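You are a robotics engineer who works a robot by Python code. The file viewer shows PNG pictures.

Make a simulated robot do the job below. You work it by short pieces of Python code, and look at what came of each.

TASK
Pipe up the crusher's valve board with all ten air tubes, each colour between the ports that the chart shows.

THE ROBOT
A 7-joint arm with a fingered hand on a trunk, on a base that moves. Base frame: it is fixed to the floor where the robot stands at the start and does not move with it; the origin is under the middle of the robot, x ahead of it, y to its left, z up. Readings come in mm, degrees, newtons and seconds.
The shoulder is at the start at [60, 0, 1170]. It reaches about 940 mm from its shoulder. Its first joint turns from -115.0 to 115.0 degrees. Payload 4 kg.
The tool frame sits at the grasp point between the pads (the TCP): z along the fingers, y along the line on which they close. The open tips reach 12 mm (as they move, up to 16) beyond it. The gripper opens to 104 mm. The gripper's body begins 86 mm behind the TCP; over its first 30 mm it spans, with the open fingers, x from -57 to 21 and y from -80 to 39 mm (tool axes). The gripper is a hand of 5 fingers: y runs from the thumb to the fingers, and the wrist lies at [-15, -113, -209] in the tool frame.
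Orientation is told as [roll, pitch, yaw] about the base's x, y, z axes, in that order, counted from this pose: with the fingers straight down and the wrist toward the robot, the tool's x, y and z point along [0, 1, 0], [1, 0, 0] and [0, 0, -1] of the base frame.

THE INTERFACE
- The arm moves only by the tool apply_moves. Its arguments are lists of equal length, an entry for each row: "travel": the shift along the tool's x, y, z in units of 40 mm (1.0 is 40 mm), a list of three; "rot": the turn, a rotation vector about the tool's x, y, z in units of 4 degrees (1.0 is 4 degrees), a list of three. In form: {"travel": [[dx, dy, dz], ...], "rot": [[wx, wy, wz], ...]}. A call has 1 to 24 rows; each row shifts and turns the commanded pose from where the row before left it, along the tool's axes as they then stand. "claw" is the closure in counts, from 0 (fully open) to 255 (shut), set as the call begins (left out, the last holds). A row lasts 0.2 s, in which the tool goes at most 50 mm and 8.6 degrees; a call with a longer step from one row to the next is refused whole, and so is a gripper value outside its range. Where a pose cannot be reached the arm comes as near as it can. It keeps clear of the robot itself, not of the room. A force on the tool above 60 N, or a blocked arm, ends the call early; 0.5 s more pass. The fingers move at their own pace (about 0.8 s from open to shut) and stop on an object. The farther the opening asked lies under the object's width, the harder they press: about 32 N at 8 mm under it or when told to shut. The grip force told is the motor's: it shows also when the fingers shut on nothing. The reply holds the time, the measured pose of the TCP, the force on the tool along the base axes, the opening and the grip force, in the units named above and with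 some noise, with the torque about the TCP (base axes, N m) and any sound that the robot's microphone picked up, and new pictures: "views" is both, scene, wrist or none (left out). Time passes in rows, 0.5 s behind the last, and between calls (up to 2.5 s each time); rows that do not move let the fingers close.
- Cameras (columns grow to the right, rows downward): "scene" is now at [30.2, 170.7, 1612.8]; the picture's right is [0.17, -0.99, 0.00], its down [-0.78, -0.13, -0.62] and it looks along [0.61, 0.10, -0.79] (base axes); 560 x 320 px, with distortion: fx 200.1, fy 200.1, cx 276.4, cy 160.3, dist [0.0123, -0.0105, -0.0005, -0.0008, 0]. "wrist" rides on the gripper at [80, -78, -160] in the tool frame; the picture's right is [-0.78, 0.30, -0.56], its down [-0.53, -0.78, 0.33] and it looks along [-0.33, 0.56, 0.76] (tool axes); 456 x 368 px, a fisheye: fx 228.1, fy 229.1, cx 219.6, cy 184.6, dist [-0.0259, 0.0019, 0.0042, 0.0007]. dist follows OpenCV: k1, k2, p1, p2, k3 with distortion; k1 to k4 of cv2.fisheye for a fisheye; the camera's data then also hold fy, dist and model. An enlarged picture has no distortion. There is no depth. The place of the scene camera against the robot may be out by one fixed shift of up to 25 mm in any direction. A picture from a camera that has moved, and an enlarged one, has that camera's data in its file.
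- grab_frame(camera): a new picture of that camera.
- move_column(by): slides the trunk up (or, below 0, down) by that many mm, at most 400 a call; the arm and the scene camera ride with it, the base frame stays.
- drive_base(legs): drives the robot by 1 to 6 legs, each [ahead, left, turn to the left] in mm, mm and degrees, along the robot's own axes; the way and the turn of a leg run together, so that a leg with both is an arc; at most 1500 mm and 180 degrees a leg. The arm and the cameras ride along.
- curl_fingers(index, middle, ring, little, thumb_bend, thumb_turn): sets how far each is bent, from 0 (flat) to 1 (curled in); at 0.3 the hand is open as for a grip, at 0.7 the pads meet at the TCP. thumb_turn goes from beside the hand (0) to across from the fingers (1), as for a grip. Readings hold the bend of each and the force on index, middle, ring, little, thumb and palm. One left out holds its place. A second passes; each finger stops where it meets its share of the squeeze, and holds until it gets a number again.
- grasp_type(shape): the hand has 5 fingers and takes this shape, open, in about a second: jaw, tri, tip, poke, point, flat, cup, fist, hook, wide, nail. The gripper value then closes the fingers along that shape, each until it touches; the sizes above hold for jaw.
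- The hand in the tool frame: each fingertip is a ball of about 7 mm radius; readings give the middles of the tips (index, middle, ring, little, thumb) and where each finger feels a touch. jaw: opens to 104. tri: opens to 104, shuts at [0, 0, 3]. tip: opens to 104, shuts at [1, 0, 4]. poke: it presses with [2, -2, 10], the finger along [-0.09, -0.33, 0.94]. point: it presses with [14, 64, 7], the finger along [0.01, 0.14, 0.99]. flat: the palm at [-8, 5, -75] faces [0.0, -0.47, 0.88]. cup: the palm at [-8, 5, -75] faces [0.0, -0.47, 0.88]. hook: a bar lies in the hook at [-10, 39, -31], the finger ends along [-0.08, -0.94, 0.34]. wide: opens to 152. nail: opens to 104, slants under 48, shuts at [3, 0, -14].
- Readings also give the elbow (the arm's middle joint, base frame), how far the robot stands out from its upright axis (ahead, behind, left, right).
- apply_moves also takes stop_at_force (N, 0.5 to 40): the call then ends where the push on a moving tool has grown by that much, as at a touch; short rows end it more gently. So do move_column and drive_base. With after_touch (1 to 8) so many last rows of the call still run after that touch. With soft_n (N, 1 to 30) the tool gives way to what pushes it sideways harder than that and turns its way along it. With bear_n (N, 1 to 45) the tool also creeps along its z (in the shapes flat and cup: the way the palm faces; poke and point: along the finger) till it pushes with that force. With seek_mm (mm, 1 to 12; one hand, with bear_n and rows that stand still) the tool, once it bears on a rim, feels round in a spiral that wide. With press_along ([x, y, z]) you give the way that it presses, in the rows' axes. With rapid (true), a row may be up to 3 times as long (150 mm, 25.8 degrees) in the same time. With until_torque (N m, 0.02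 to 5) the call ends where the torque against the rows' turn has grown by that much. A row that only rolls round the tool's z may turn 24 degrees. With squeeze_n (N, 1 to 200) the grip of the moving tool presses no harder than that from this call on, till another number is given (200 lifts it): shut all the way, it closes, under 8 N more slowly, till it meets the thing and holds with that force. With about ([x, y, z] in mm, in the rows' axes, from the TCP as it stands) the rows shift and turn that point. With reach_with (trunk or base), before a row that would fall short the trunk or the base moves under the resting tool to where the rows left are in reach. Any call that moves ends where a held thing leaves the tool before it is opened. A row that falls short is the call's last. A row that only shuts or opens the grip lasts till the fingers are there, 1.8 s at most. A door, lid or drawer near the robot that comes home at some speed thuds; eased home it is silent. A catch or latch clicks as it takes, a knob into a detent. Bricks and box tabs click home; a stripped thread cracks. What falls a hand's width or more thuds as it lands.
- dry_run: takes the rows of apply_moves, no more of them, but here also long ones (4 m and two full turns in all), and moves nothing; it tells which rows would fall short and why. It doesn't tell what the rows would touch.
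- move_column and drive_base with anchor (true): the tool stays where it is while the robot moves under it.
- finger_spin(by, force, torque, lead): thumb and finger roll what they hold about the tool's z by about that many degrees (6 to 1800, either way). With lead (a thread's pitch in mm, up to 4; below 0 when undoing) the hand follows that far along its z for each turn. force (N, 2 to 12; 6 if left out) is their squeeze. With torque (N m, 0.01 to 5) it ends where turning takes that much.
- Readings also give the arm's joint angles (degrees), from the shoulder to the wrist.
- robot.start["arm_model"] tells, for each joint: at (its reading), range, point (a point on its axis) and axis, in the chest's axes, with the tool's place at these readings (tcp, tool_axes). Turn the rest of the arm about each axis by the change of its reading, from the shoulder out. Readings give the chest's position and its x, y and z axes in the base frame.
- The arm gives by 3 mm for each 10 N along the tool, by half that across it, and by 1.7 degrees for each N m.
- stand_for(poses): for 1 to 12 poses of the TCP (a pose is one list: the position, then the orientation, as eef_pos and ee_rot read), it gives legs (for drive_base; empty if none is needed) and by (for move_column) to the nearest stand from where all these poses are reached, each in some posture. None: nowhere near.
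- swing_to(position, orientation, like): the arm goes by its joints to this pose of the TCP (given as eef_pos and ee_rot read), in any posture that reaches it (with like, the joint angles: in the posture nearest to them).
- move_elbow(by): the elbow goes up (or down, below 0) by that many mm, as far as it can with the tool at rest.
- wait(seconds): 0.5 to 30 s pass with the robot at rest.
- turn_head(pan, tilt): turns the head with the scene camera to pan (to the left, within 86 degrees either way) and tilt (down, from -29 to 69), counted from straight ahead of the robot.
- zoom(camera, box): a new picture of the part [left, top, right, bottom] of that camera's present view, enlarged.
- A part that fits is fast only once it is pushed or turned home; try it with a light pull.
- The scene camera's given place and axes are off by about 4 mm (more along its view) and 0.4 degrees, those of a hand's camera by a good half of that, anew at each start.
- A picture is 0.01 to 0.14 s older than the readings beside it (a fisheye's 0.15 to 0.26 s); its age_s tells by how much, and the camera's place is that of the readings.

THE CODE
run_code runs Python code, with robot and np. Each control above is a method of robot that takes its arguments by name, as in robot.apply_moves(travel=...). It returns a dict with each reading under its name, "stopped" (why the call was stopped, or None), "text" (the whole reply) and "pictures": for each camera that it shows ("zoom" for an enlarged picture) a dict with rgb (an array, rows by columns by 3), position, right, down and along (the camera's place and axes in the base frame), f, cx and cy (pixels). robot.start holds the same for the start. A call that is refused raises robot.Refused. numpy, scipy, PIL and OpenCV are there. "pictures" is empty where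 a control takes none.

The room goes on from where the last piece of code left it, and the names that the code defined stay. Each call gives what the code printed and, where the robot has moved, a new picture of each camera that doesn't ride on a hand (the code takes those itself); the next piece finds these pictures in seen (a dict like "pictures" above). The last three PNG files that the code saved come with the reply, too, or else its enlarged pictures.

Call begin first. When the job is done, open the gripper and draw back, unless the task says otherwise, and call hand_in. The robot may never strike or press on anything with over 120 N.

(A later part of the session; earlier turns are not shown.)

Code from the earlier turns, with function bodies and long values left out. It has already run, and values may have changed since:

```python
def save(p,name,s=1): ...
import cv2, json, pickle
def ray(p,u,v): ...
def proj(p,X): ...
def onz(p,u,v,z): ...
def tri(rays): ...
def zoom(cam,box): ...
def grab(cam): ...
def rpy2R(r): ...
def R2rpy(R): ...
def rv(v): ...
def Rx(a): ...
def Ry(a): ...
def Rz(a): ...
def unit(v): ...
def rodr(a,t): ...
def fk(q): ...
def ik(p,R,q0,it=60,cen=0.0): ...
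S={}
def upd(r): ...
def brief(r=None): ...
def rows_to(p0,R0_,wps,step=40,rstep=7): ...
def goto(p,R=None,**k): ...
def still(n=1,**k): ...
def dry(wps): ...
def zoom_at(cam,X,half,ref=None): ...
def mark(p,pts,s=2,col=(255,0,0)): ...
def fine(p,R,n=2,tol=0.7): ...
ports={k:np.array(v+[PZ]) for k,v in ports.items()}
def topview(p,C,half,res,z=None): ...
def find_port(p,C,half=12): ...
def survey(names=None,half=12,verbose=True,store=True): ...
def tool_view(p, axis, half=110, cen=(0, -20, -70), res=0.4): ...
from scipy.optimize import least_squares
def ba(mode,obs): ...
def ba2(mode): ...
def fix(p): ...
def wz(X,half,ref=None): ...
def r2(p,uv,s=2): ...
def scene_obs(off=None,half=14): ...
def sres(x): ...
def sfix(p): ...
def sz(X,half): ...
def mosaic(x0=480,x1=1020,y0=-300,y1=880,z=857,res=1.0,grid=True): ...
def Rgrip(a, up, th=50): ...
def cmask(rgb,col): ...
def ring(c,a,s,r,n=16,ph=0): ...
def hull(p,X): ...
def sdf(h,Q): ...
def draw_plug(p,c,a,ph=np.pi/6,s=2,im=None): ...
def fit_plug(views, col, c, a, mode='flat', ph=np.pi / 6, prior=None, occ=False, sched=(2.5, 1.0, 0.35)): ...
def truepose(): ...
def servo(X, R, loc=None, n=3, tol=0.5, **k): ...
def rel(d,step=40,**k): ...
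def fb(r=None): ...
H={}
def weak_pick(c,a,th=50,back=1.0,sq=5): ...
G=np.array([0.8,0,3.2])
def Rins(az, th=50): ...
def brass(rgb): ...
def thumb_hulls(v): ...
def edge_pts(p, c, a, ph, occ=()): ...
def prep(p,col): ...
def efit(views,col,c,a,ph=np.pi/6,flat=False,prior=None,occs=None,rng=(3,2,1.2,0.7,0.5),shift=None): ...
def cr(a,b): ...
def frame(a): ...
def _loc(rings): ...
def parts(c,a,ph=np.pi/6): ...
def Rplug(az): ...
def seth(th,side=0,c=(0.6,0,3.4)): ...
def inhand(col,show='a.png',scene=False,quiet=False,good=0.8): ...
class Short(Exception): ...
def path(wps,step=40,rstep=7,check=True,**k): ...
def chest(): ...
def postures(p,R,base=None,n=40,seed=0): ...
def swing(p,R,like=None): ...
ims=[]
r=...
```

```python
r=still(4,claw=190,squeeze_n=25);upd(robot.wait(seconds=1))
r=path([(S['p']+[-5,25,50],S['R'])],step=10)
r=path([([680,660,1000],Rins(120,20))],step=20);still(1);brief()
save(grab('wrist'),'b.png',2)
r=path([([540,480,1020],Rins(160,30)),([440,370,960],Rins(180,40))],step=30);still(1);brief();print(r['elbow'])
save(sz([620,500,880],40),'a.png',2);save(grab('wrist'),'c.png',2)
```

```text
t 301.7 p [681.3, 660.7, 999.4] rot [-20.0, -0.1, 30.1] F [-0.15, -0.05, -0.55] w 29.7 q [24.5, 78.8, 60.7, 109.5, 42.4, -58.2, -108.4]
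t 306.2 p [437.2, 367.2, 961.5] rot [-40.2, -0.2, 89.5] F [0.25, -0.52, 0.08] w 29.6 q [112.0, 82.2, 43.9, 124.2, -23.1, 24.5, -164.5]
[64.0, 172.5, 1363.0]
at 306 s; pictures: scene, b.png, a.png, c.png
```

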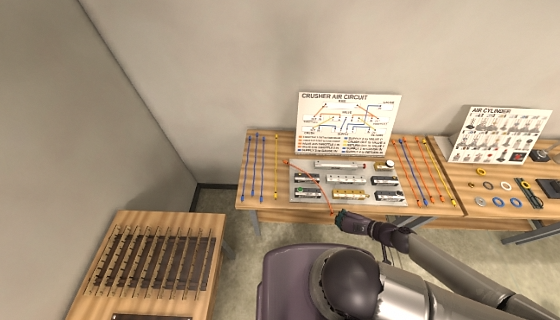

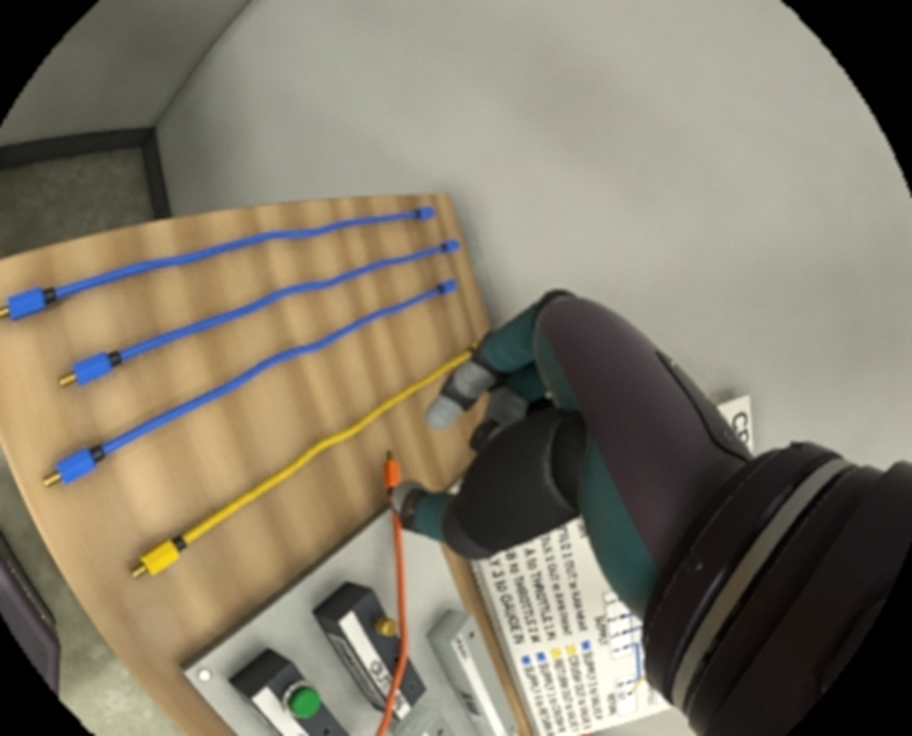

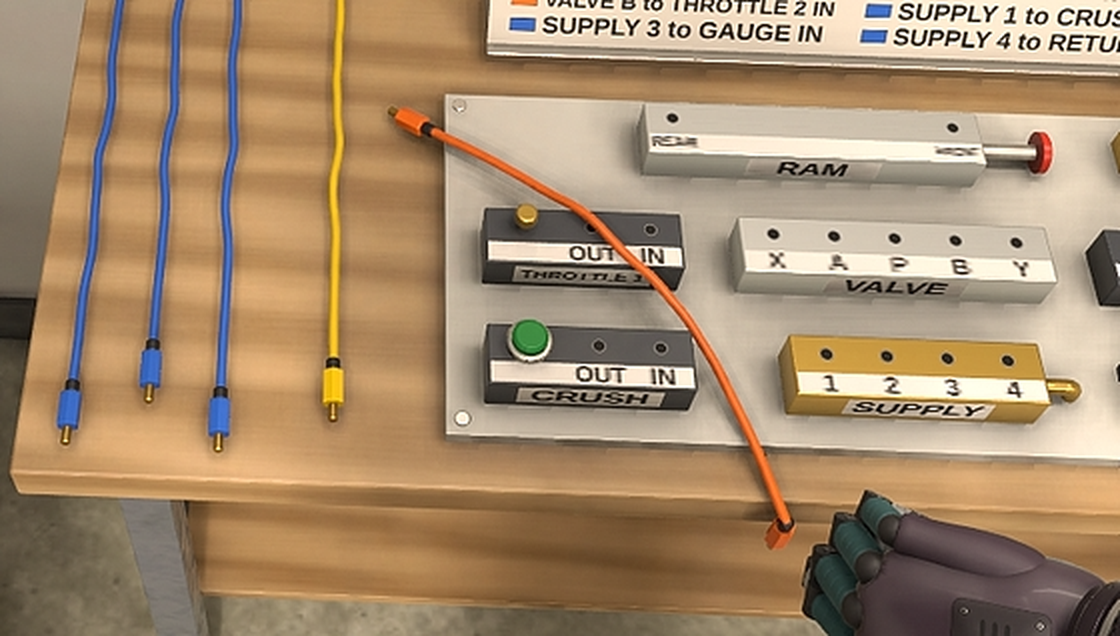

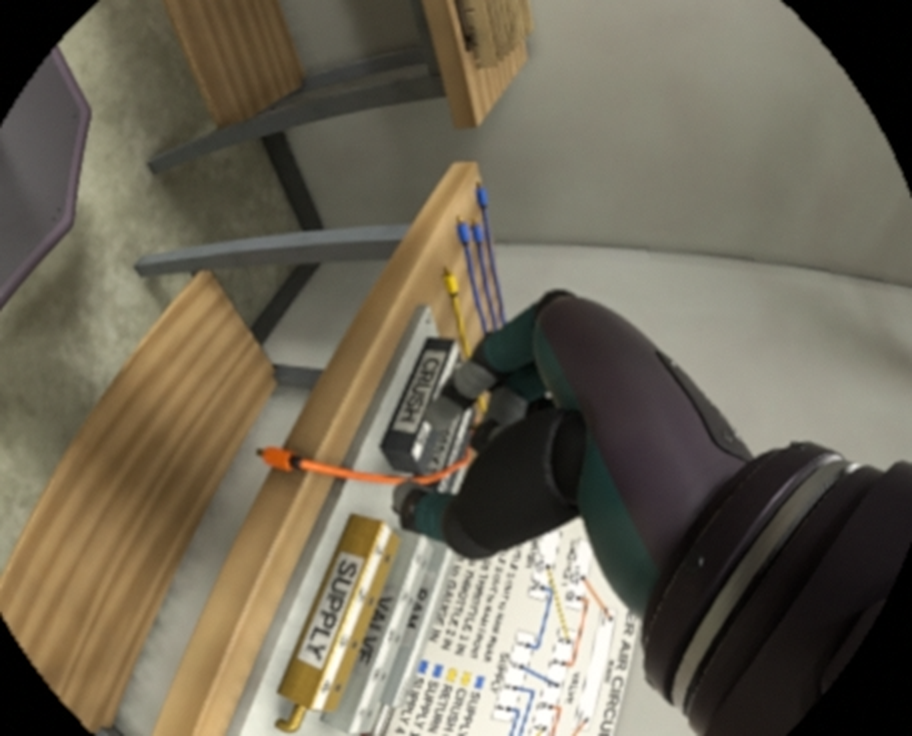

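```python
sA=sz([620,500,880],40);wA=fix(grab('wrist'))
X,e=tri([r2(sA,(780,533)),r2(wA,(276,459))]);print(X,e)
X2,e=tri([r2(sA,(787,522)),r2(wA,(295,465))]);print(X2,e)
v=wz(X,22);s_=sz(X,8)
def locate(views,col,c,a,shift=None,n=3):
    best=None
    for ph in (0.52,0.17,0.87)[:n]:
        o=efit(views,col,c,a,ph,shift=shift,rng=(5,3,2,1.2,0.7,0.5))
        if best is None or sum(o[3])>sum(best[3]):best=o
        if min(o[3])>0.85:break
    print('plug c',best[0],'a',best[1],'q',np.round(best[3],2),'shift',best[4])
    return best[:3]
def show(views,c,a,ph,name='a.png'):
    ims=[]
    for v in views:
        im=draw_plug(v,c,a,ph,s=1 if v['rgb'].shape[0]>400 else 456/v['rgb'].shape[0])
        if im.shape[1]>600:im=im[:,(im.shape[1]-456)//2:(im.shape[1]+456)//2]
        ims.append(cv2.resize(im,(456,456)))
    save(np.hstack(ims),name)
c,a,ph=locate([v,s_],'o',X,X-X2,shift=[1e-3,1.5]);show([v,s_],c,a,ph)
r=upd(robot.move_elbow(by=300));brief();print(r['elbow'])
```

```text
[503.17 371.34 826.07] [0.6177423283428171, 0.6177423283429577]
[503.86 371.06 843.09] [0.5035965584580799, 0.5035965584581097]
plug c [500.6  371.92 832.04] a [ 0.  0. -1.] q [0.94 0.89] shift [-0.   -0.   -1.04 -0.78]
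t 306.9 p [437.5, 367.4, 961.6] rot [-40.2, -0.3, 89.6] F [-0.3, 0.3, -0.7] w 29.6 q [111.0, 82.0, 42.8, 123.8, -20.4, 23.9, -167.3]
[70.1, 175.3, 1369.6]
at 307 s; pictures: scene, a.png
```

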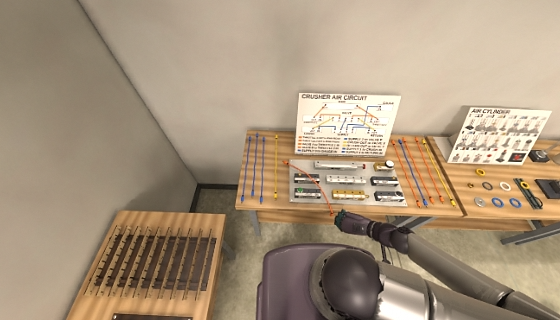

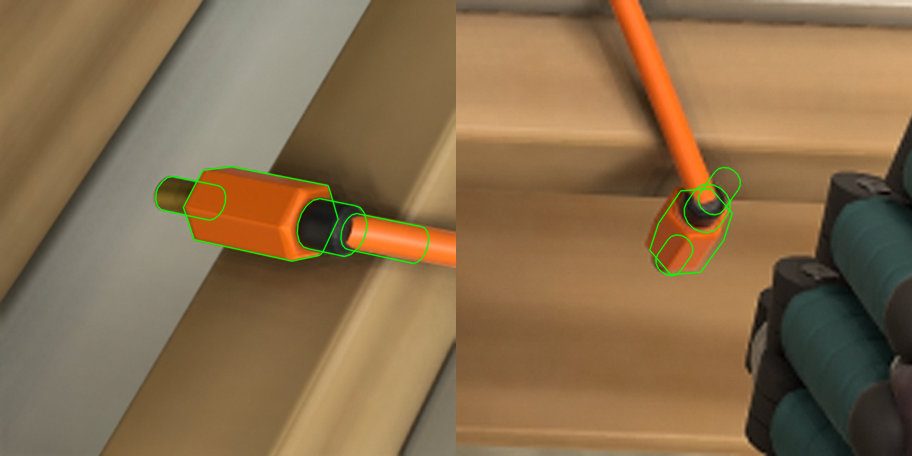

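```python
cB=c.copy();phB=ph
r=upd(robot.drive_base(legs=[[-70,-40,0]]));brief()
p=np.array([440,372,960.]);R=Rins(180,40)
for q,m,el in postures(p,R,n=14)[:6]:print('  ',np.round(q),round(m),np.round(el))
cp,CA=chest();q,e,er=ik(CA.T@(p-cp),CA.T@R,[50,60,10,124,-50,-40,-70]);print(q,e)
try: r=swing(p,R,q);brief()
except robot.Refused as ex: print(ex)
```

```text
t 308.4 p [368.4, 328.8, 961.6] rot [-40.2, -0.2, 89.6] F [-0.8, 0.2, 0.2] w 29.6 q [110.9, 82.0, 42.8, 123.7, -20.3, 23.9, -167.4]
   [ 50.  63.   4. 123.  87.  48. 118.] 29 [ 327.  217. 1477.]
   [ 40.  63.  -5. 123. -88. -57. -62.] 29 [ 364.  254. 1477.]
   [ 103.   93.   52.  123.  -57.   20. -125.] 9 [  47.  115. 1300.]
   [105.  96.  53. 123. 117. -23.  59.] 7 [  36.  119. 1285.]
[ 55.44  63.85   8.99 122.83 -95.74 -43.25 -61.41] 0.017095364498748957
t 311.9 p [441.0, 371.3, 958.9] rot [-39.9, -0.2, 90.0] F [1.0, -1.0, -0.1] w 29.6 q [54.1, 63.6, 7.2, 122.6, -95.8, -45.1, -60.9]
at 312 s; pictures: scene
```

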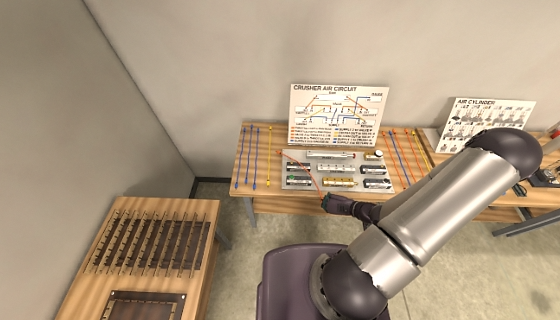

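```python
R=Rins(180,30)
still(1,claw=195)
servo(cB+[-22,0,14],R,n=1,step=20);brief()
v=wz(cB,26);s_=sz(cB,8)
occ=thumb_hulls(v)
o=efit([v,s_],'o',cB,[0,0,-1],phB,occs=[occ,()],shift=[1e-3,2.0]);print(o)
show([v,s_],*o[:3])
```

```text
t 315.1 p [476.9, 370.4, 850.0] rot [-30.2, 0.2, 90.0] F [-0.11, -0.07, -0.27] w 23.3 q [44.3, 79.2, 6.3, 103.9, -96.8, -39.7, -47.4]
(array([506.46, 374.25, 827.56]), array([-0.04, -0.03, -1.  ]), np.float64(0.02815480462394162), [0.8567993640899658, 0.01788371428847313], array([-0.  , -0.  , -0.75, -0.98]))
at 315 s; pictures: scene, a.png
```

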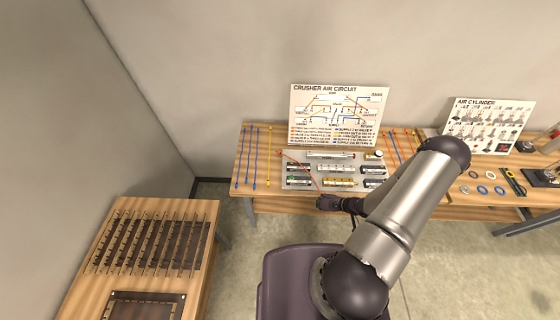

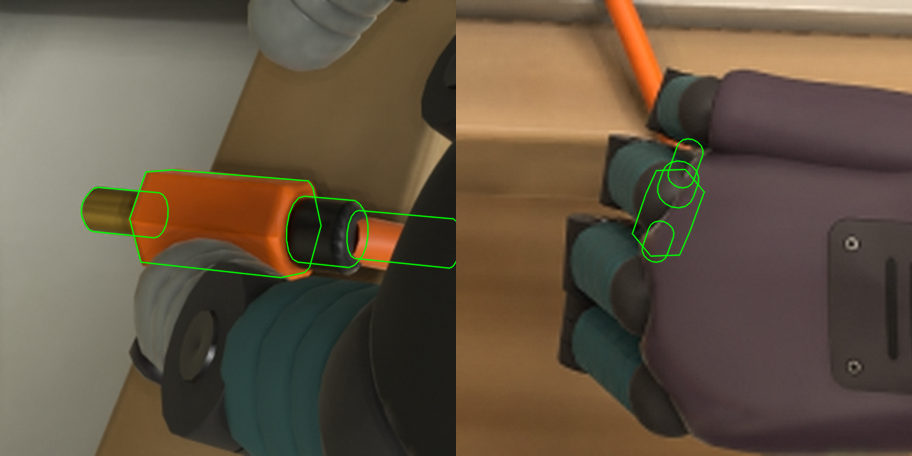

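```python
X,e=tri([(wA['position'],unit(cB-wA['position'])),(v['position'],unit(o[0]-v['position']))]);print(X,e)
def grip(c,a,R,ph,col,back=1.0,deep=0.3,sq=26,shown='a.png'):
    al=R.T@a;d=R@unit(cr(al,(0,1,0)));g=c-back*a+deep*d
    print('err',servo(g,R,step=5)-g)
    r=still(4,claw=255,squeeze_n=8);fb()
    H.update(c=G+back*al,a=al,ph=ph);inhand(col,shown)
    off=(H['c']-(np.array(r['fingertips'][0])+r['fingertips'][4])/2)@unit(cr(H['a'],(0,1,0)))
    return off
grip(X,np.array([0,0,-1.]),R,o[2],'o')
```

```text
[503.5  372.94 829.54] [0.03861617883756914, 0.03861617883751991]
err [ 0.14 -0.44  0.11]
  w 8.5 gf 3.7 tips [0.3, 10.3, 4.4] [1.2, -13.0, 3.0] ff [3.4, 0.1, 0.0, 0.0, 4.5, 0.0] touch [[0.6, 5.1, 3.3], None, None, None, [0.4, -10.0, 5.6]] F [-1.28, -0.37, 0.13]
inhand c [ 2.78 -1.04  1.36] theta 32.7 side -4.2 along -0.9 off -3.0 world a [-0.05 -0.07 -1.  ] tip [500.72 370.17 809.09] q 0.92
at 321 s; pictures: scene, a.png
```

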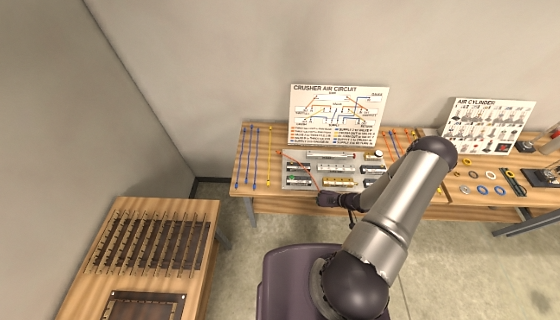

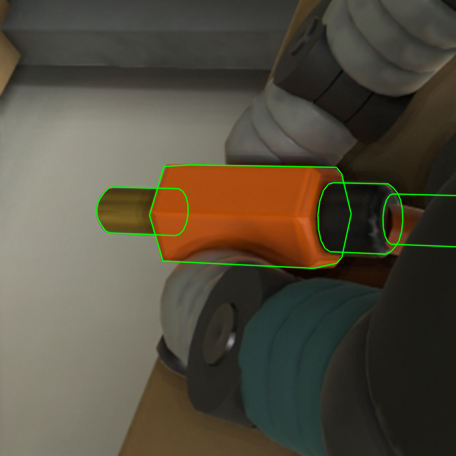

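```python
still(3,claw=200);print(servo(X+[-2.3,-0.5,1.2],R,step=5))
r=still(5,claw=255,squeeze_n=10);fb();inhand('o')
```

```text
[501.23 371.98 830.64]
  w 7.3 gf 10.6 tips [1.6, 9.9, 4.0] [-1.1, -11.1, 2.8] ff [9.2, 0.0, 0.0, 0.0, 9.2, 0.1] touch [[0.7, 5.1, 4.0], None, None, None, [-0.3, -6.8, 2.8]] F [0.03, 0.06, -0.15]
inhand c [-0.4  -0.54  1.81] theta 30.0 side -3.1 along -1.7 off -0.2 world a [-0.   -0.06 -1.  ] tip [501.54 370.33 810.43] q 0.94
at 328 s; pictures: scene, a.png
```

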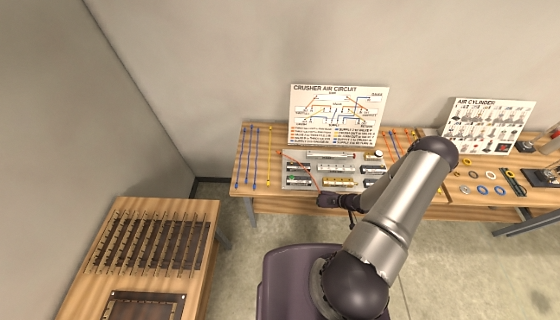

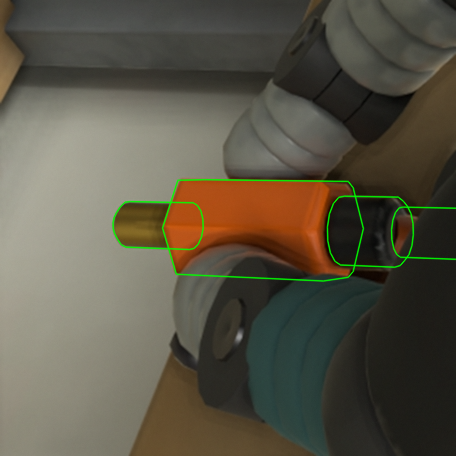

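```python
still(3,claw=200);print(servo([501.3,371.8,835],R,step=5))
r=still(5,claw=255,squeeze_n=10);fb();H['c']=G+2.5*H['a'];inhand('o')
r=still(4,squeeze_n=24);fb();inhand('o','b.png')
```

```text
[501.7  371.43 834.44]
  w 6.3 gf 9.5 tips [1.0, 8.8, 4.1] [0.0, -11.9, 3.1] ff [9.2, 0.0, 0.0, 0.0, 9.3, 0.0] touch [[0.4, 4.8, 4.1], None, None, None, [0.7, -7.0, 3.3]] F [0.19, -0.07, 0.08]
inhand c [ 3.4  -1.82  4.38] theta 32.6 side -7.9 along 2.2 off -2.0 world a [-0.05 -0.14 -0.99] tip [499.06 366.58 810.37] q 0.90
  w 5.3 gf 24.1 tips [1.0, 8.8, 4.1] [0.0, -10.7, 3.0] ff [22.9, 0.0, 0.0, 0.0, 22.9, 0.0] touch [[1.5, 5.1, 3.9], None, None, None, [0.6, -7.2, 2.5]] F [0.05, 0.06, -0.1]
inhand c [ 2.97 -1.19  4.86] theta 32.5 side -7.2 along 2.4 off -1.4 world a [-0.05 -0.13 -0.99] tip [499.69 367.45 810.12] q 0.91
at 336 s; pictures: scene, a.png, b.png
```

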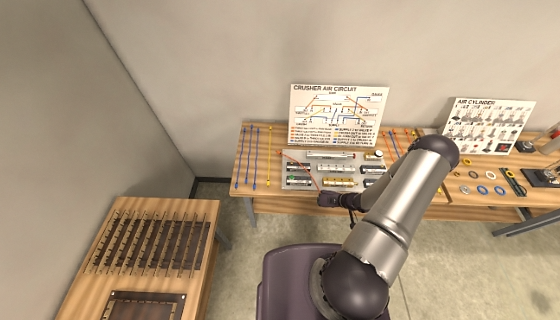

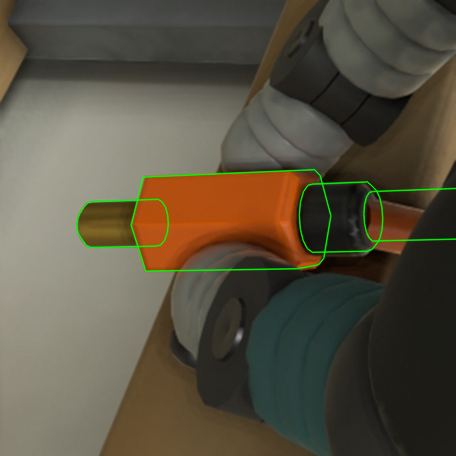

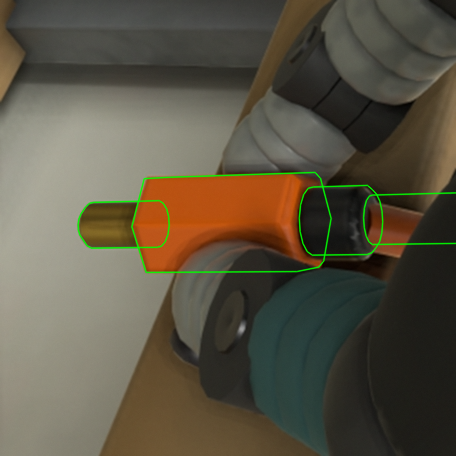

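```python
wps=[([488,372,850],Rins(180,30)),([490,380,950],Rins(180,30)),([590,470,1100],Rins(160,30)),([690,540,1260],Rins(130,30))]
r=path(wps,step=16,rstep=5);brief();fb();print(r['elbow'])
upd(robot.wait(seconds=1));inhand('o','c.png');save(grab('wrist'),'b.png',2)
```

```text
t 344.5 p [690.2, 537.4, 1261.9] rot [-30.2, -0.3, 40.1] F [-0.7, 0.0, -0.2] w 5.0 q [11.5, 23.9, 26.9, 101.7, -53.9, 15.2, 6.1]
  w 5.0 gf 24.2 tips [1.0, 8.8, 4.1] [0.0, -11.5, 1.5] ff [23.4, 0.0, 0.0, 0.1, 23.7, 0.1] touch [[0.8, 6.5, 4.4], None, None, None, [-0.1, -5.9, 3.1]] F [-0.7, 0.0, -0.2]
[263.9, 432.3, 1640.6]
inhand c [ 2.8  -1.55  3.89] theta 33.0 side -8.1 along 2.2 off -1.3 world a [-0.14 -0.05 -0.99] tip [ 685.74  535.44 1235.39] q 0.81
at 347 s; pictures: scene, c.png, b.png
```

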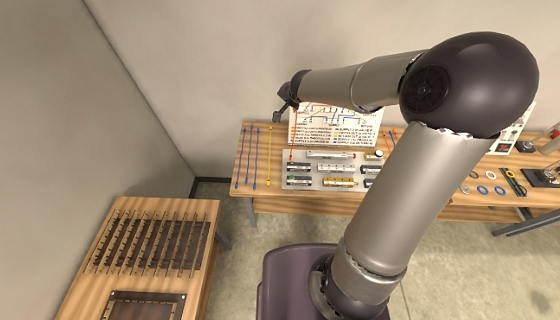

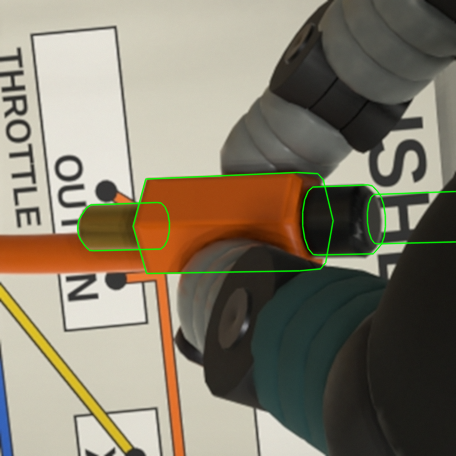

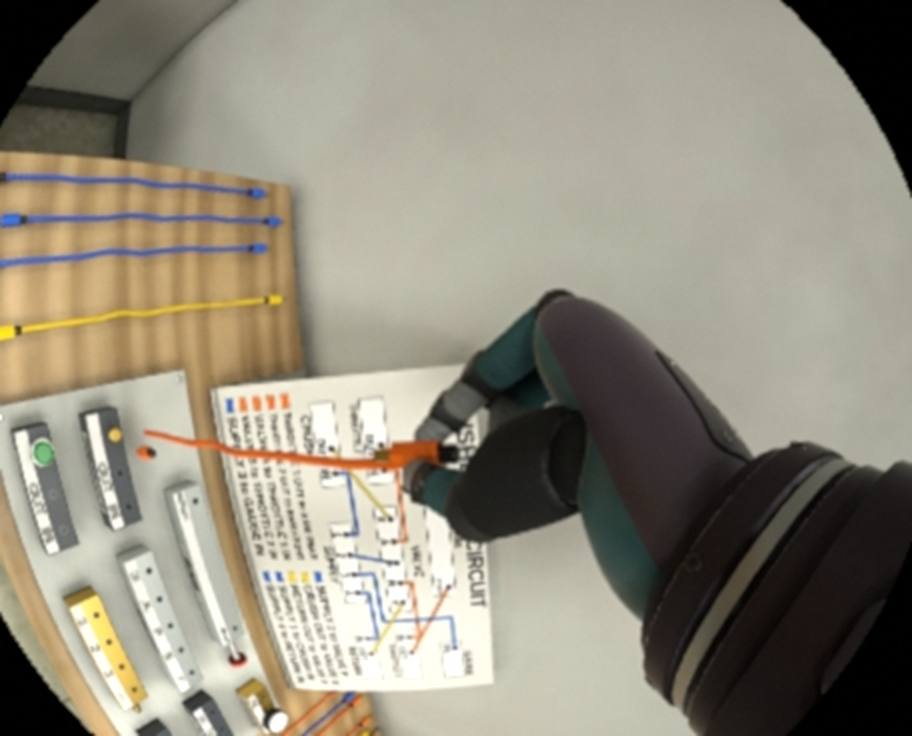

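```python
wps=[([670,520,1300],Rins(125,30)),([470,410,1300],Rins(90,30)),([460,400,1150],Rins(75,30)),([460,400,970],Rins(70,30))]
print(dry(wps+[([760,416,940],Rins(70,30))]))
r=path(wps,step=16,rstep=5);brief();fb();print(r['elbow'])
upd(robot.wait(seconds=2));save(grab('wrist'),'b.png',2)
```

```text
every row is in reach
fingertips at the last pose, as now bent (base frame): [[766.0, 413.0, 936.0], [763.0, 439.0, 995.0], [759.0, 429.0, 1008.0], [754.0, 422.0, 1019.0], [748.0, 420.0, 938.0]]
t 359.4 p [458.1, 401.9, 970.4] rot [-30.1, 0.3, -19.6] F [0.4, 0.5, -1.3] w 5.0 q [5.9, 60.6, 19.6, 127.5, -119.4, 64.1, 132.3]
  w 5.0 gf 23.5 tips [1.0, 8.8, 4.1] [-0.9, -10.7, 1.5] ff [23.5, 0.0, 0.0, 0.0, 23.7, 0.0] touch [[0.6, 6.2, 4.1], None, None, None, [0.1, -6.2, 3.2]] F [0.4, 0.5, -1.3]
[426.8, 427.0, 1494.7]
at 362 s; pictures: scene, b.png
```

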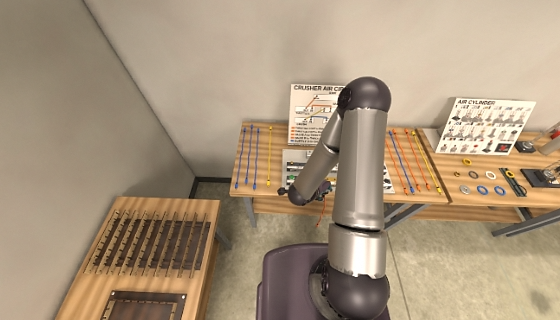

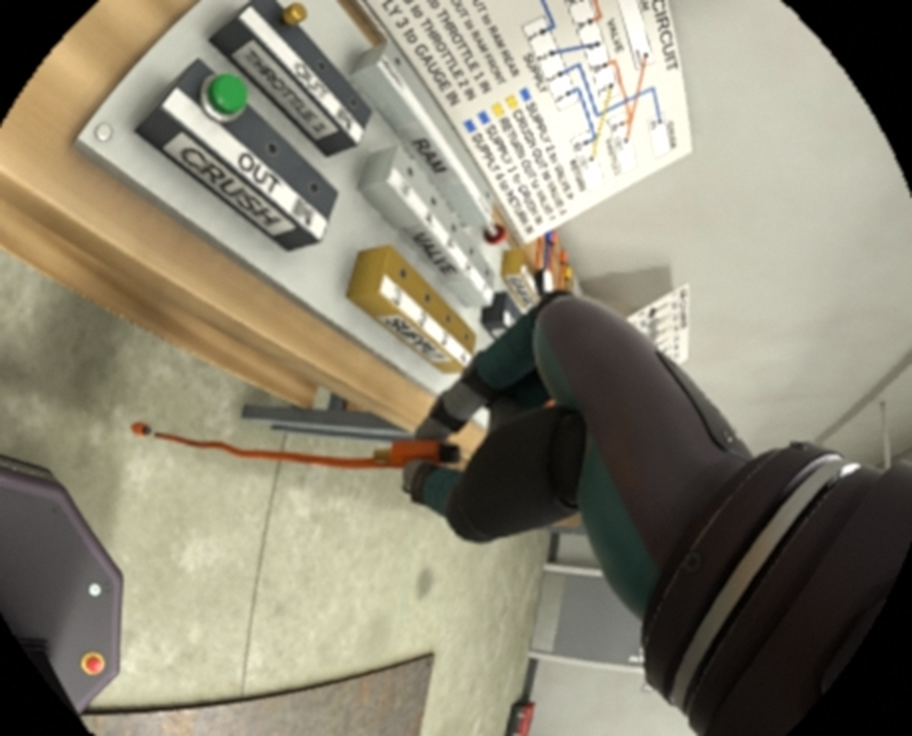

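```python
r=path([([600,405,965],Rins(70,30)),([755,414,945],Rplug(72))],step=10,rstep=5);brief();fb();print(r['elbow'])
still(2);inhand('o','c.png',scene=True);save(grab('wrist'),'b.png',2);survey(store=False)
```

```text
t 371.5 p [752.9, 414.7, 946.1] rot [-32.8, -8.0, -30.1] F [0.4, -0.7, 0.1] w 4.6 q [-1.1, 81.5, 19.1, 60.6, -94.3, 63.4, 90.3]
  w 4.6 gf 23.9 tips [1.0, 8.8, 4.1] [-3.2, -10.9, 2.6] ff [23.7, 0.0, 0.1, 0.0, 23.8, 0.1] touch [[0.0, 6.3, 4.8], None, None, None, [-2.6, -5.8, 3.2]] F [0.4, -0.7, 0.1]
[471.5, 468.3, 1371.3]
inhand c [ 1.32 -1.31  4.83] theta 32.2 side -12.6 along 2.5 off -1.3 world a [-0.07  0.03 -1.  ] tip [751.07 414.26 918.31] q 0.93
{'S2': [3.1, 4.6], 'S3': [3.0, 5.5], 'S4': [2.9, 6.3], 'X': [1.6, 3.0], 'P': [1.4, 4.7], 'B': [1.2, 5.7], 'Y': [1.1, 6.3], 'T1in': [2.0, 1.4], 'T1out': [2.1, 0.6], 'rear': [0.0, 1.4]}
at 377 s; pictures: scene, c.png, b.png
```

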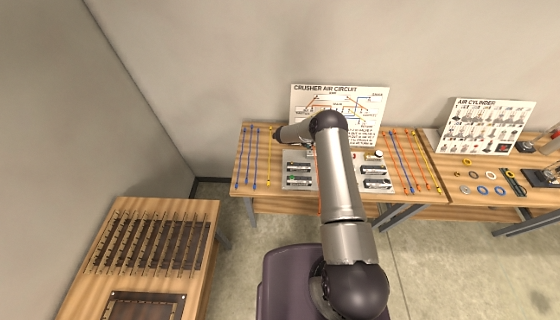

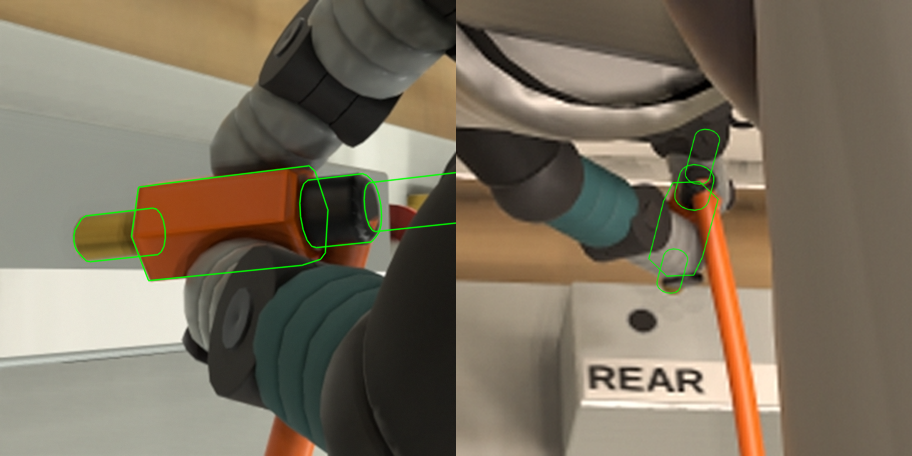

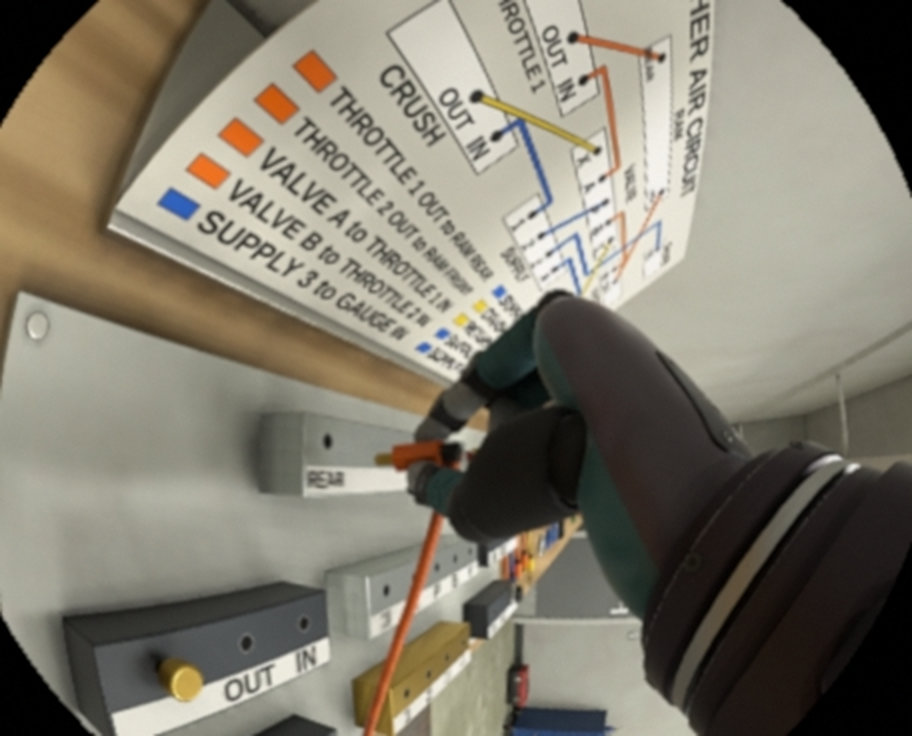

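```python
def Rplug(az,frac=1.0):
    a=H['a'].copy()
    if frac!=1: a[1]*=frac;a=unit(a)
    e=unit(np.array([0,1.,0])-a*a[1]);L=np.stack([a,e,np.cross(a,e)],1)
    A=np.array([0,0,-1.]);E=np.array([np.sin(np.radians(az)),-np.cos(np.radians(az)),0]);W=np.stack([A,E,np.cross(A,E)],1)
    return W@L.T
USED=set()
def port_corr(near,nmax=7):
    # returns f: maps points from the hand camera's estimate to the board's frame
    w=fix(grab('wrist'));obs=[]
    for k in sorted(ports,key=lambda k:np.linalg.norm(ports[k]-near)):
        if k in USED:continue
        u,v=proj(w,ports[k])
        if not(25<u<431 and 25<v<343) or np.hypot(u-220,v-185)>215: continue
        z=fix(zoom('wrist',[u-22,v-22,u+22,v+22]));ok,Xw,dia,sc=find_port(z,ports[k],10)
        if ok: obs.append((k,unit(Xw-z['position'])))
        if len(obs)>=nmax:break
    o=w['position']
    def res(x):
        out=[x[:3]/0.7,x[3:]/0.12];R=rv(x[3:])
        for k,d in obs:
            d=R@d;v=ports[k]-o-x[:3];out.append((v-d*(v@d))/0.12)
        return np.concatenate(out)
    x=least_squares(res,np.zeros(6),loss='soft_l1').x;R=rv(x[3:]);f=lambda X:o+x[:3]+R@(X-o)
    return f,[k for k,d in obs]
def align(port,col,az,h=3.0,n=3,frac=1.0,tol=0.4,scene=True):
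    P=ports[port]
    for i in range(n+1):
        c,a=inhand(col,None,quiet=True);f,ks=port_corr(P);tip=f(c+22*a);e=P+[0,0,h]-tip
        tilt=np.degrees(np.arccos(-a[2]))
        print('tip-port',tip-P,'tilt %.1f th %.1f side %.1f q %.2f corr'%(tilt,H['th'],H['side'],H['q']),f(P)-P,len(ks))
        if i==n or (np.linalg.norm(e[:2])<tol and abs(e[2])<1.5 and (tilt<3 or frac<1)):break
        R=Rplug(az,frac) if i<2 else S['tR'];tl=H['c']+22*H['a']
        dp=(c+22*a+e-R@tl)-S['tp']
        if np.linalg.norm(e[:2])>2 and e[2]<0: dp[2]+=min(2,-e[2])
        r=goto(S['p']+dp,R@S['tR'].T@S['R'],step=6,rstep=3)
        if r['stopped']:break
        still(2)
    v=H['v'];ims=[draw_plug(v,c,a,H['ph'],s=1.4)]
    cv2.polylines(ims[0],[np.round(proj(v,ring(2*P-f(P),np.array([0,0,1.]),0,3.5,24))*1.4).astype(np.int32)],True,(255,0,255),1)
    if scene:
        s_=sz(P+[0,0,12],9);im=draw_plug(s_,f(c),a,H['ph'],s=2)
        cv2.polylines(im,[np.round(proj(s_,ring(P,np.array([0,0,1.]),0,3.5,24))*2).astype(np.int32)],True,(255,0,255),1);ims.append(cv2.resize(im[:,240:880],(638,638)))
    save(np.hstack(ims),'a.png');H['tip']=tip;H['f']=f
    return tip-P
align('rear','o',72);fb();brief()
```

```text
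tip-port [-9.27 -1.84 26.34] tilt 4.4 th 32.4 side -12.6 q 0.94 corr [ 0.31 -0.31  0.01] 7
tip-port [-0.07 -0.14  6.08] tilt 0.9 th 32.9 side -13.4 q 0.92 corr [-0.57 -0.06  0.5 ] 7
tip-port [-0.73  0.12  3.11] tilt 0.5 th 32.3 side -13.2 q 0.92 corr [-1.07  0.04 -0.84] 7
tip-port [0.16 0.06 2.22] tilt 0.2 th 33.0 side -13.4 q 0.92 corr [ 0.46 -0.98  0.1 ] 7
  w 4.6 gf 24.7 tips [1.0, 8.8, 4.1] [-3.2, -10.9, 2.6] ff [23.8, 0.0, 0.0, 0.0, 23.9, 0.1] touch [[0.2, 6.8, 3.6], None, None, None, [-2.3, -6.2, 2.9]] F [-0.2, -0.2, -0.53]
t 387.6 p [761.0, 418.6, 920.5] rot [-32.8, -13.3, -17.9] F [-0.2, -0.2, -0.53] w 4.6 q [-2.4, 81.9, 14.0, 67.5, -109.2, 56.2, 102.4]
at 388 s; pictures: scene, a.png
```

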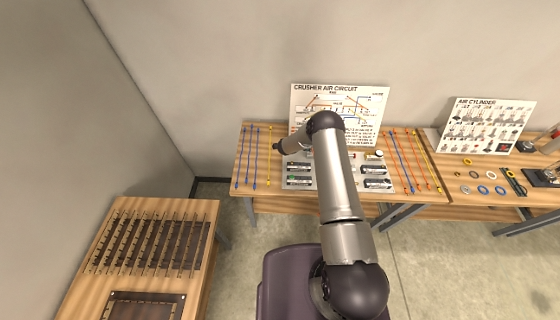

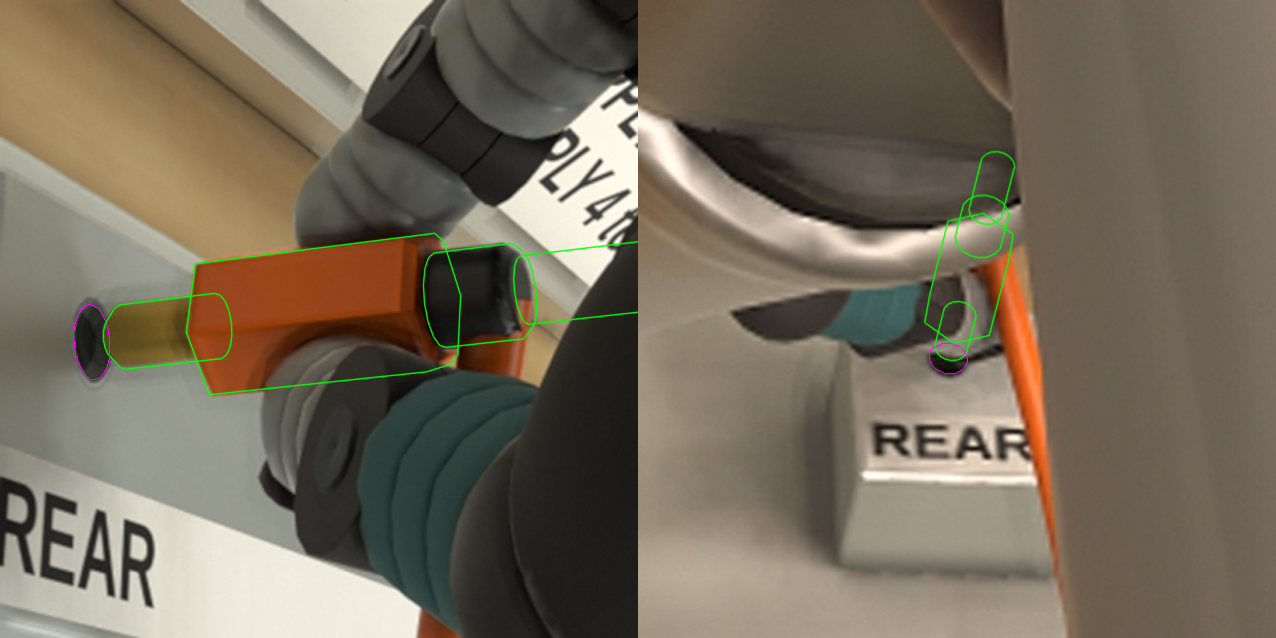

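```python
def tipstate(port,col,show=None):
    c,a=inhand(col,show,quiet=True);P=ports[port];f,ks=port_corr(P,4);t=f(c+22*a)-P
    print('  tip',t,'a',a,'th %.1f side %.1f q %.2f'%(H['th'],H['side'],H['q']),'F',S['r'].get('mean force'),[l for l in S['r']['text'].split('\n') if 'sound' in l or 'heard' in l])
    return t,a
ims=[]
for i in range(5):
    r=rel([0,0,-2.5],step=1.25);print([l for l in r['text'].split('\n') if not any(l.startswith(k) for k in ['clock','eef','ee_','wrist_t','gripper','shape','bend','finger','joint','elbow','trunk','robot','stands','chest','head','touch'])])
    still(2);tipstate('rear','o');ims.append(H['im'])
    if S['r']['mean force'][2]>6:break
fb();save(np.hstack(ims[-3:]),'a.png')
```

```text
['contact_force: [-0.6, 0.0, -1.1]']
  tip [-0.31  2.79  0.43] a [-0.02  0.07 -1.  ] th 36.5 side -15.8 q 0.86 F [0.55, -0.4, -0.37] []
['contact_force: [-0.3, -0.3, 0.9]']
  tip [ 0.03 -0.81 -1.4 ] a [-0.01 -0.04 -1.  ] th 30.2 side -13.0 q 0.90 F [-0.58, 0.55, 1.0] []
['contact_force: [0.5, 0.0, 2.5]']
  tip [ 0.73 -3.03 -2.52] a [-0.02 -0.11 -0.99] th 26.5 side -12.4 q 0.80 F [-0.74, 0.37, 2.36] []
['contact_force: [0.0, 0.3, 4.1]']
  tip [ 1.82 -6.86 -4.09] a [ 0.02 -0.31 -0.95] th 16.1 side -6.0 q 0.77 F [-0.15, 0.18, 3.84] []
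['contact_force: [-0.2, 0.6, 6.5]']
  tip [ 2.27 -9.02 -5.16] a [ 0.01 -0.34 -0.94] th 14.2 side -6.5 q 0.71 F [-1.0, 0.65, 6.87] []
  w 4.5 gf 24.2 tips [1.0, 8.8, 4.1] [-6.2, -9.5, 2.0] ff [23.3, 0.0, 0.0, 0.0, 25.4, 0.1] touch [[-0.4, 6.2, 4.3], None, None, None, [-4.7, -6.3, 1.1]] F [-1.0, 0.65, 6.87]
at 397 s; pictures: scene, a.png
```

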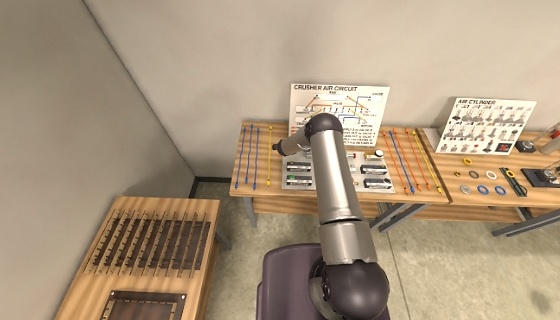

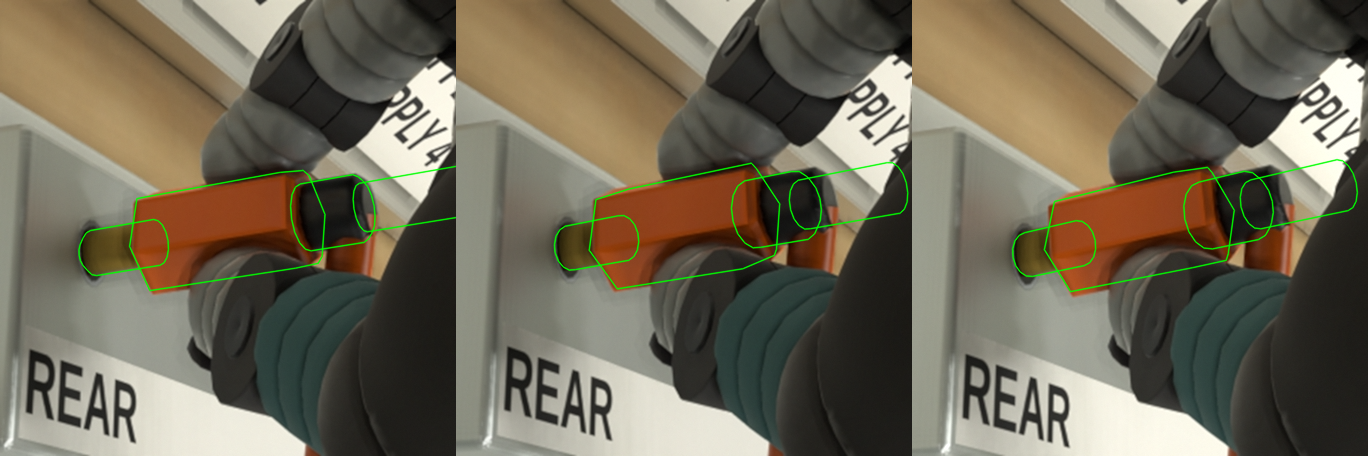

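```python
_edge_pts=edge_pts;NONIP=[False]
def edge_pts(p,c,a,ph,occ=()):
    E,kk=_edge_pts(p,c,a,ph,occ)
    return ([e for e in E if e[0]!='nip'] if NONIP[0] else E),kk
def inport(port,col,show=None,c0=None):
    P=ports[port];ref=fix(grab('wrist'));p,R=ref['p'],ref['R'];S['tp'],S['tR']=p,R
    f,ks=port_corr(P,5);Pc=2*P-f(P)
    v=wz(Pc+[0,0,14],30,ref);occ=thumb_hulls(v)
    def prior(cc,aa):
        q=cc+aa*(Pc[2]-cc[2])/aa[2];return np.r_[(q-Pc)[:2]/0.3,aa[:2]/0.15]
    NONIP[0]=True;best=None
    try:
        for dz in ([c0] if c0 else [])+[(p+R@H['c'])[2]-Pc[2],11.5,15]:
            o=efit([v],col,Pc+[0,0,dz],[0,0,-1],H['ph'],prior=prior,occs=[occ])
            if best is None or o[3][0]>best[3][0]:best=o
            if best[3][0]>0.8:break
    finally: NONIP[0]=False
    c,a,ph,q,_=best;gap=(c+11*a)[2]-Pc[2];H['im']=draw_plug(v,c,a,ph,s=1);H['pa']=a;H['pc']=c
    print('  gap %.1f'%gap,'a',a,'q %.2f'%q[0],'F',S['r'].get('mean force'),'G-axis',(p+R@G-c),extra())
    if show:save(H['im'],show)
    return gap,a
def extra(r=None):
    r=r or S['r'];return [l for l in r['text'].split('\n') if not any(l.startswith(k) for k in ['clock','eef','ee_','wrist_t','gripper','shape','bend','finger','joint','elbow','trunk','robot','stands','chest','head','touch','contact_f','mean f'])]
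ims=[];inport('rear','o');ims.append(H['im'])
for i in range(4):
    r=rel([0,0,-2],step=1);ex=extra();print(ex)
    still(2);gap,a=inport('rear','o');ims.append(H['im']);fb()
    if S['r']['mean force'][2]>16 or gap<0.6 or ex:break
save(np.hstack([ims[0]]+ims[-2:]),'a.png')
```

```text
gap 6.3 a [-0.11 -0.02 -0.99] q 0.79 F [-1.0, 0.65, 6.87] G-axis [1.81 0.87 0.03] []
[]
  gap 6.6 a [-0.1  -0.05 -0.99] q 0.84 F [-0.91, 0.63, 9.05] G-axis [ 1.74  0.25 -0.69] []
  w 4.5 gf 23.8 tips [1.0, 8.8, 4.1] [-5.3, -10.2, 1.0] ff [23.5, 0.0, 0.0, 0.1, 25.6, 0.0] touch [[-0.2, 6.6, 3.8], None, None, None, [-3.7, -5.1, 1.6]] F [-0.91, 0.63, 9.05]
[]
  gap 6.5 a [-0.12 -0.04 -0.99] q 0.81 F [-1.53, 0.71, 12.28] G-axis [ 1.78  0.47 -1.39] []
  w 4.6 gf 24.7 tips [1.0, 8.8, 4.1] [-7.0, -9.4, 0.8] ff [22.7, 0.1, 0.0, 0.1, 26.1, 0.0] touch [[0.1, 6.4, 3.4], None, None, None, [-4.9, -5.0, 1.6]] F [-1.53, 0.71, 12.28]
[]
  gap 6.4 a [-0.13 -0.03 -0.99] q 0.81 F [-1.85, 0.58, 13.47] G-axis [ 1.82  0.72 -1.86] []
  w 4.6 gf 24.5 tips [1.0, 8.8, 4.1] [-8.1, -8.9, 1.6] ff [22.1, 0.1, 0.0, 0.0, 26.4, 0.0] touch [[0.3, 6.3, 3.7], None, None, None, [-6.3, -5.3, 2.4]] F [-1.85, 0.58, 13.47]
[]
  gap 6.4 a [-0.15 -0.02 -0.99] q 0.82 F [-0.69, 1.16, 15.56] G-axis [ 1.48  1.62 -3.02] []
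  w 4.5 gf 24.7 tips [1.0, 8.8, 4.1] [-9.3, -8.2, 1.5] ff [22.2, 0.1, 0.0, 0.1, 25.8, 0.0] touch [[-0.9, 5.9, 4.2], None, None, None, [-7.0, -5.1, 1.1]] F [-0.69, 1.16, 15.56]
at 402 s; pictures: scene, a.png
```

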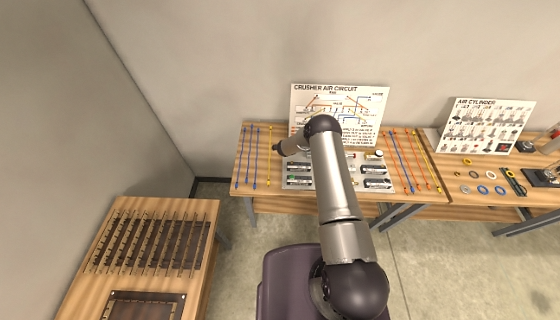

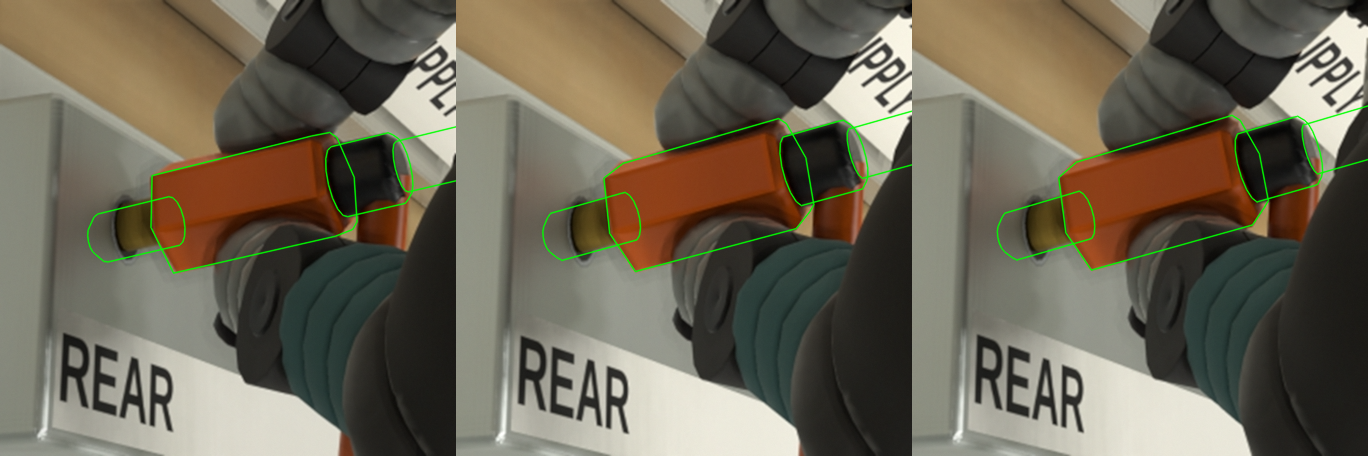

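```python
ims=[]
r=rel([0,0,3],step=1.5)
for i in range(4):
    r=rel([-1.5,-0.3,0],step=1);ex=extra();print(ex)
    still(2);gap,a=inport('rear','o');ims.append(H['im']);fb()
    if gap<0.6 or ex or a[0]>-0.01:break
save(np.hstack(ims[-3:]),'a.png')
```

```text
[]
  gap 6.3 a [-0.14  0.01 -0.99] q 0.57 F [2.61, 2.05, 8.81] G-axis [ 1.42  2.12 -2.37] []
  w 4.2 gf 24.2 tips [1.0, 8.8, 4.1] [-9.3, -8.2, 1.5] ff [24.7, 0.1, 0.1, 0.1, 23.3, 0.1] touch [[0.2, 6.0, 3.5], None, None, None, [-7.8, -4.4, 0.4]] F [2.61, 2.05, 8.81]
[]
  gap 6.2 a [-0.11  0.04 -0.99] q 0.58 F [4.86, 2.61, 9.6] G-axis [ 1.3   1.82 -2.54] []
  w 4.1 gf 23.9 tips [1.0, 8.8, 4.1] [-9.3, -8.2, 1.5] ff [27.0, 0.0, 0.0, 0.0, 22.7, 0.0] touch [[0.4, 5.9, 3.9], None, None, None, [-6.4, -3.8, 0.9]] F [4.86, 2.61, 9.6]
[]
  gap 5.9 a [-0.08  0.07 -0.99] q 0.50 F [6.16, 2.62, 9.68] G-axis [ 1.17  1.73 -2.17] []
  w 4.1 gf 24.3 tips [1.0, 8.8, 4.1] [-7.6, -7.8, 1.1] ff [28.2, 0.0, 0.0, 0.0, 22.3, 0.0] touch [[0.1, 6.1, 4.1], None, None, None, [-5.2, -3.7, 0.8]] F [6.16, 2.62, 9.68]
[]
  gap 5.7 a [-0.01  0.09 -1.  ] q 0.42 F [7.12, 1.5, 7.09] G-axis [ 0.95  2.16 -1.14] []
  w 4.1 gf 23.9 tips [1.0, 8.8, 4.1] [-6.5, -8.6, 0.8] ff [28.9, 0.0, 0.0, 0.1, 21.8, 0.0] touch [[0.6, 6.1, 3.3], None, None, None, [-4.3, -5.3, 2.2]] F [7.12, 1.5, 7.09]
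at 407 s; pictures: scene, a.png
```

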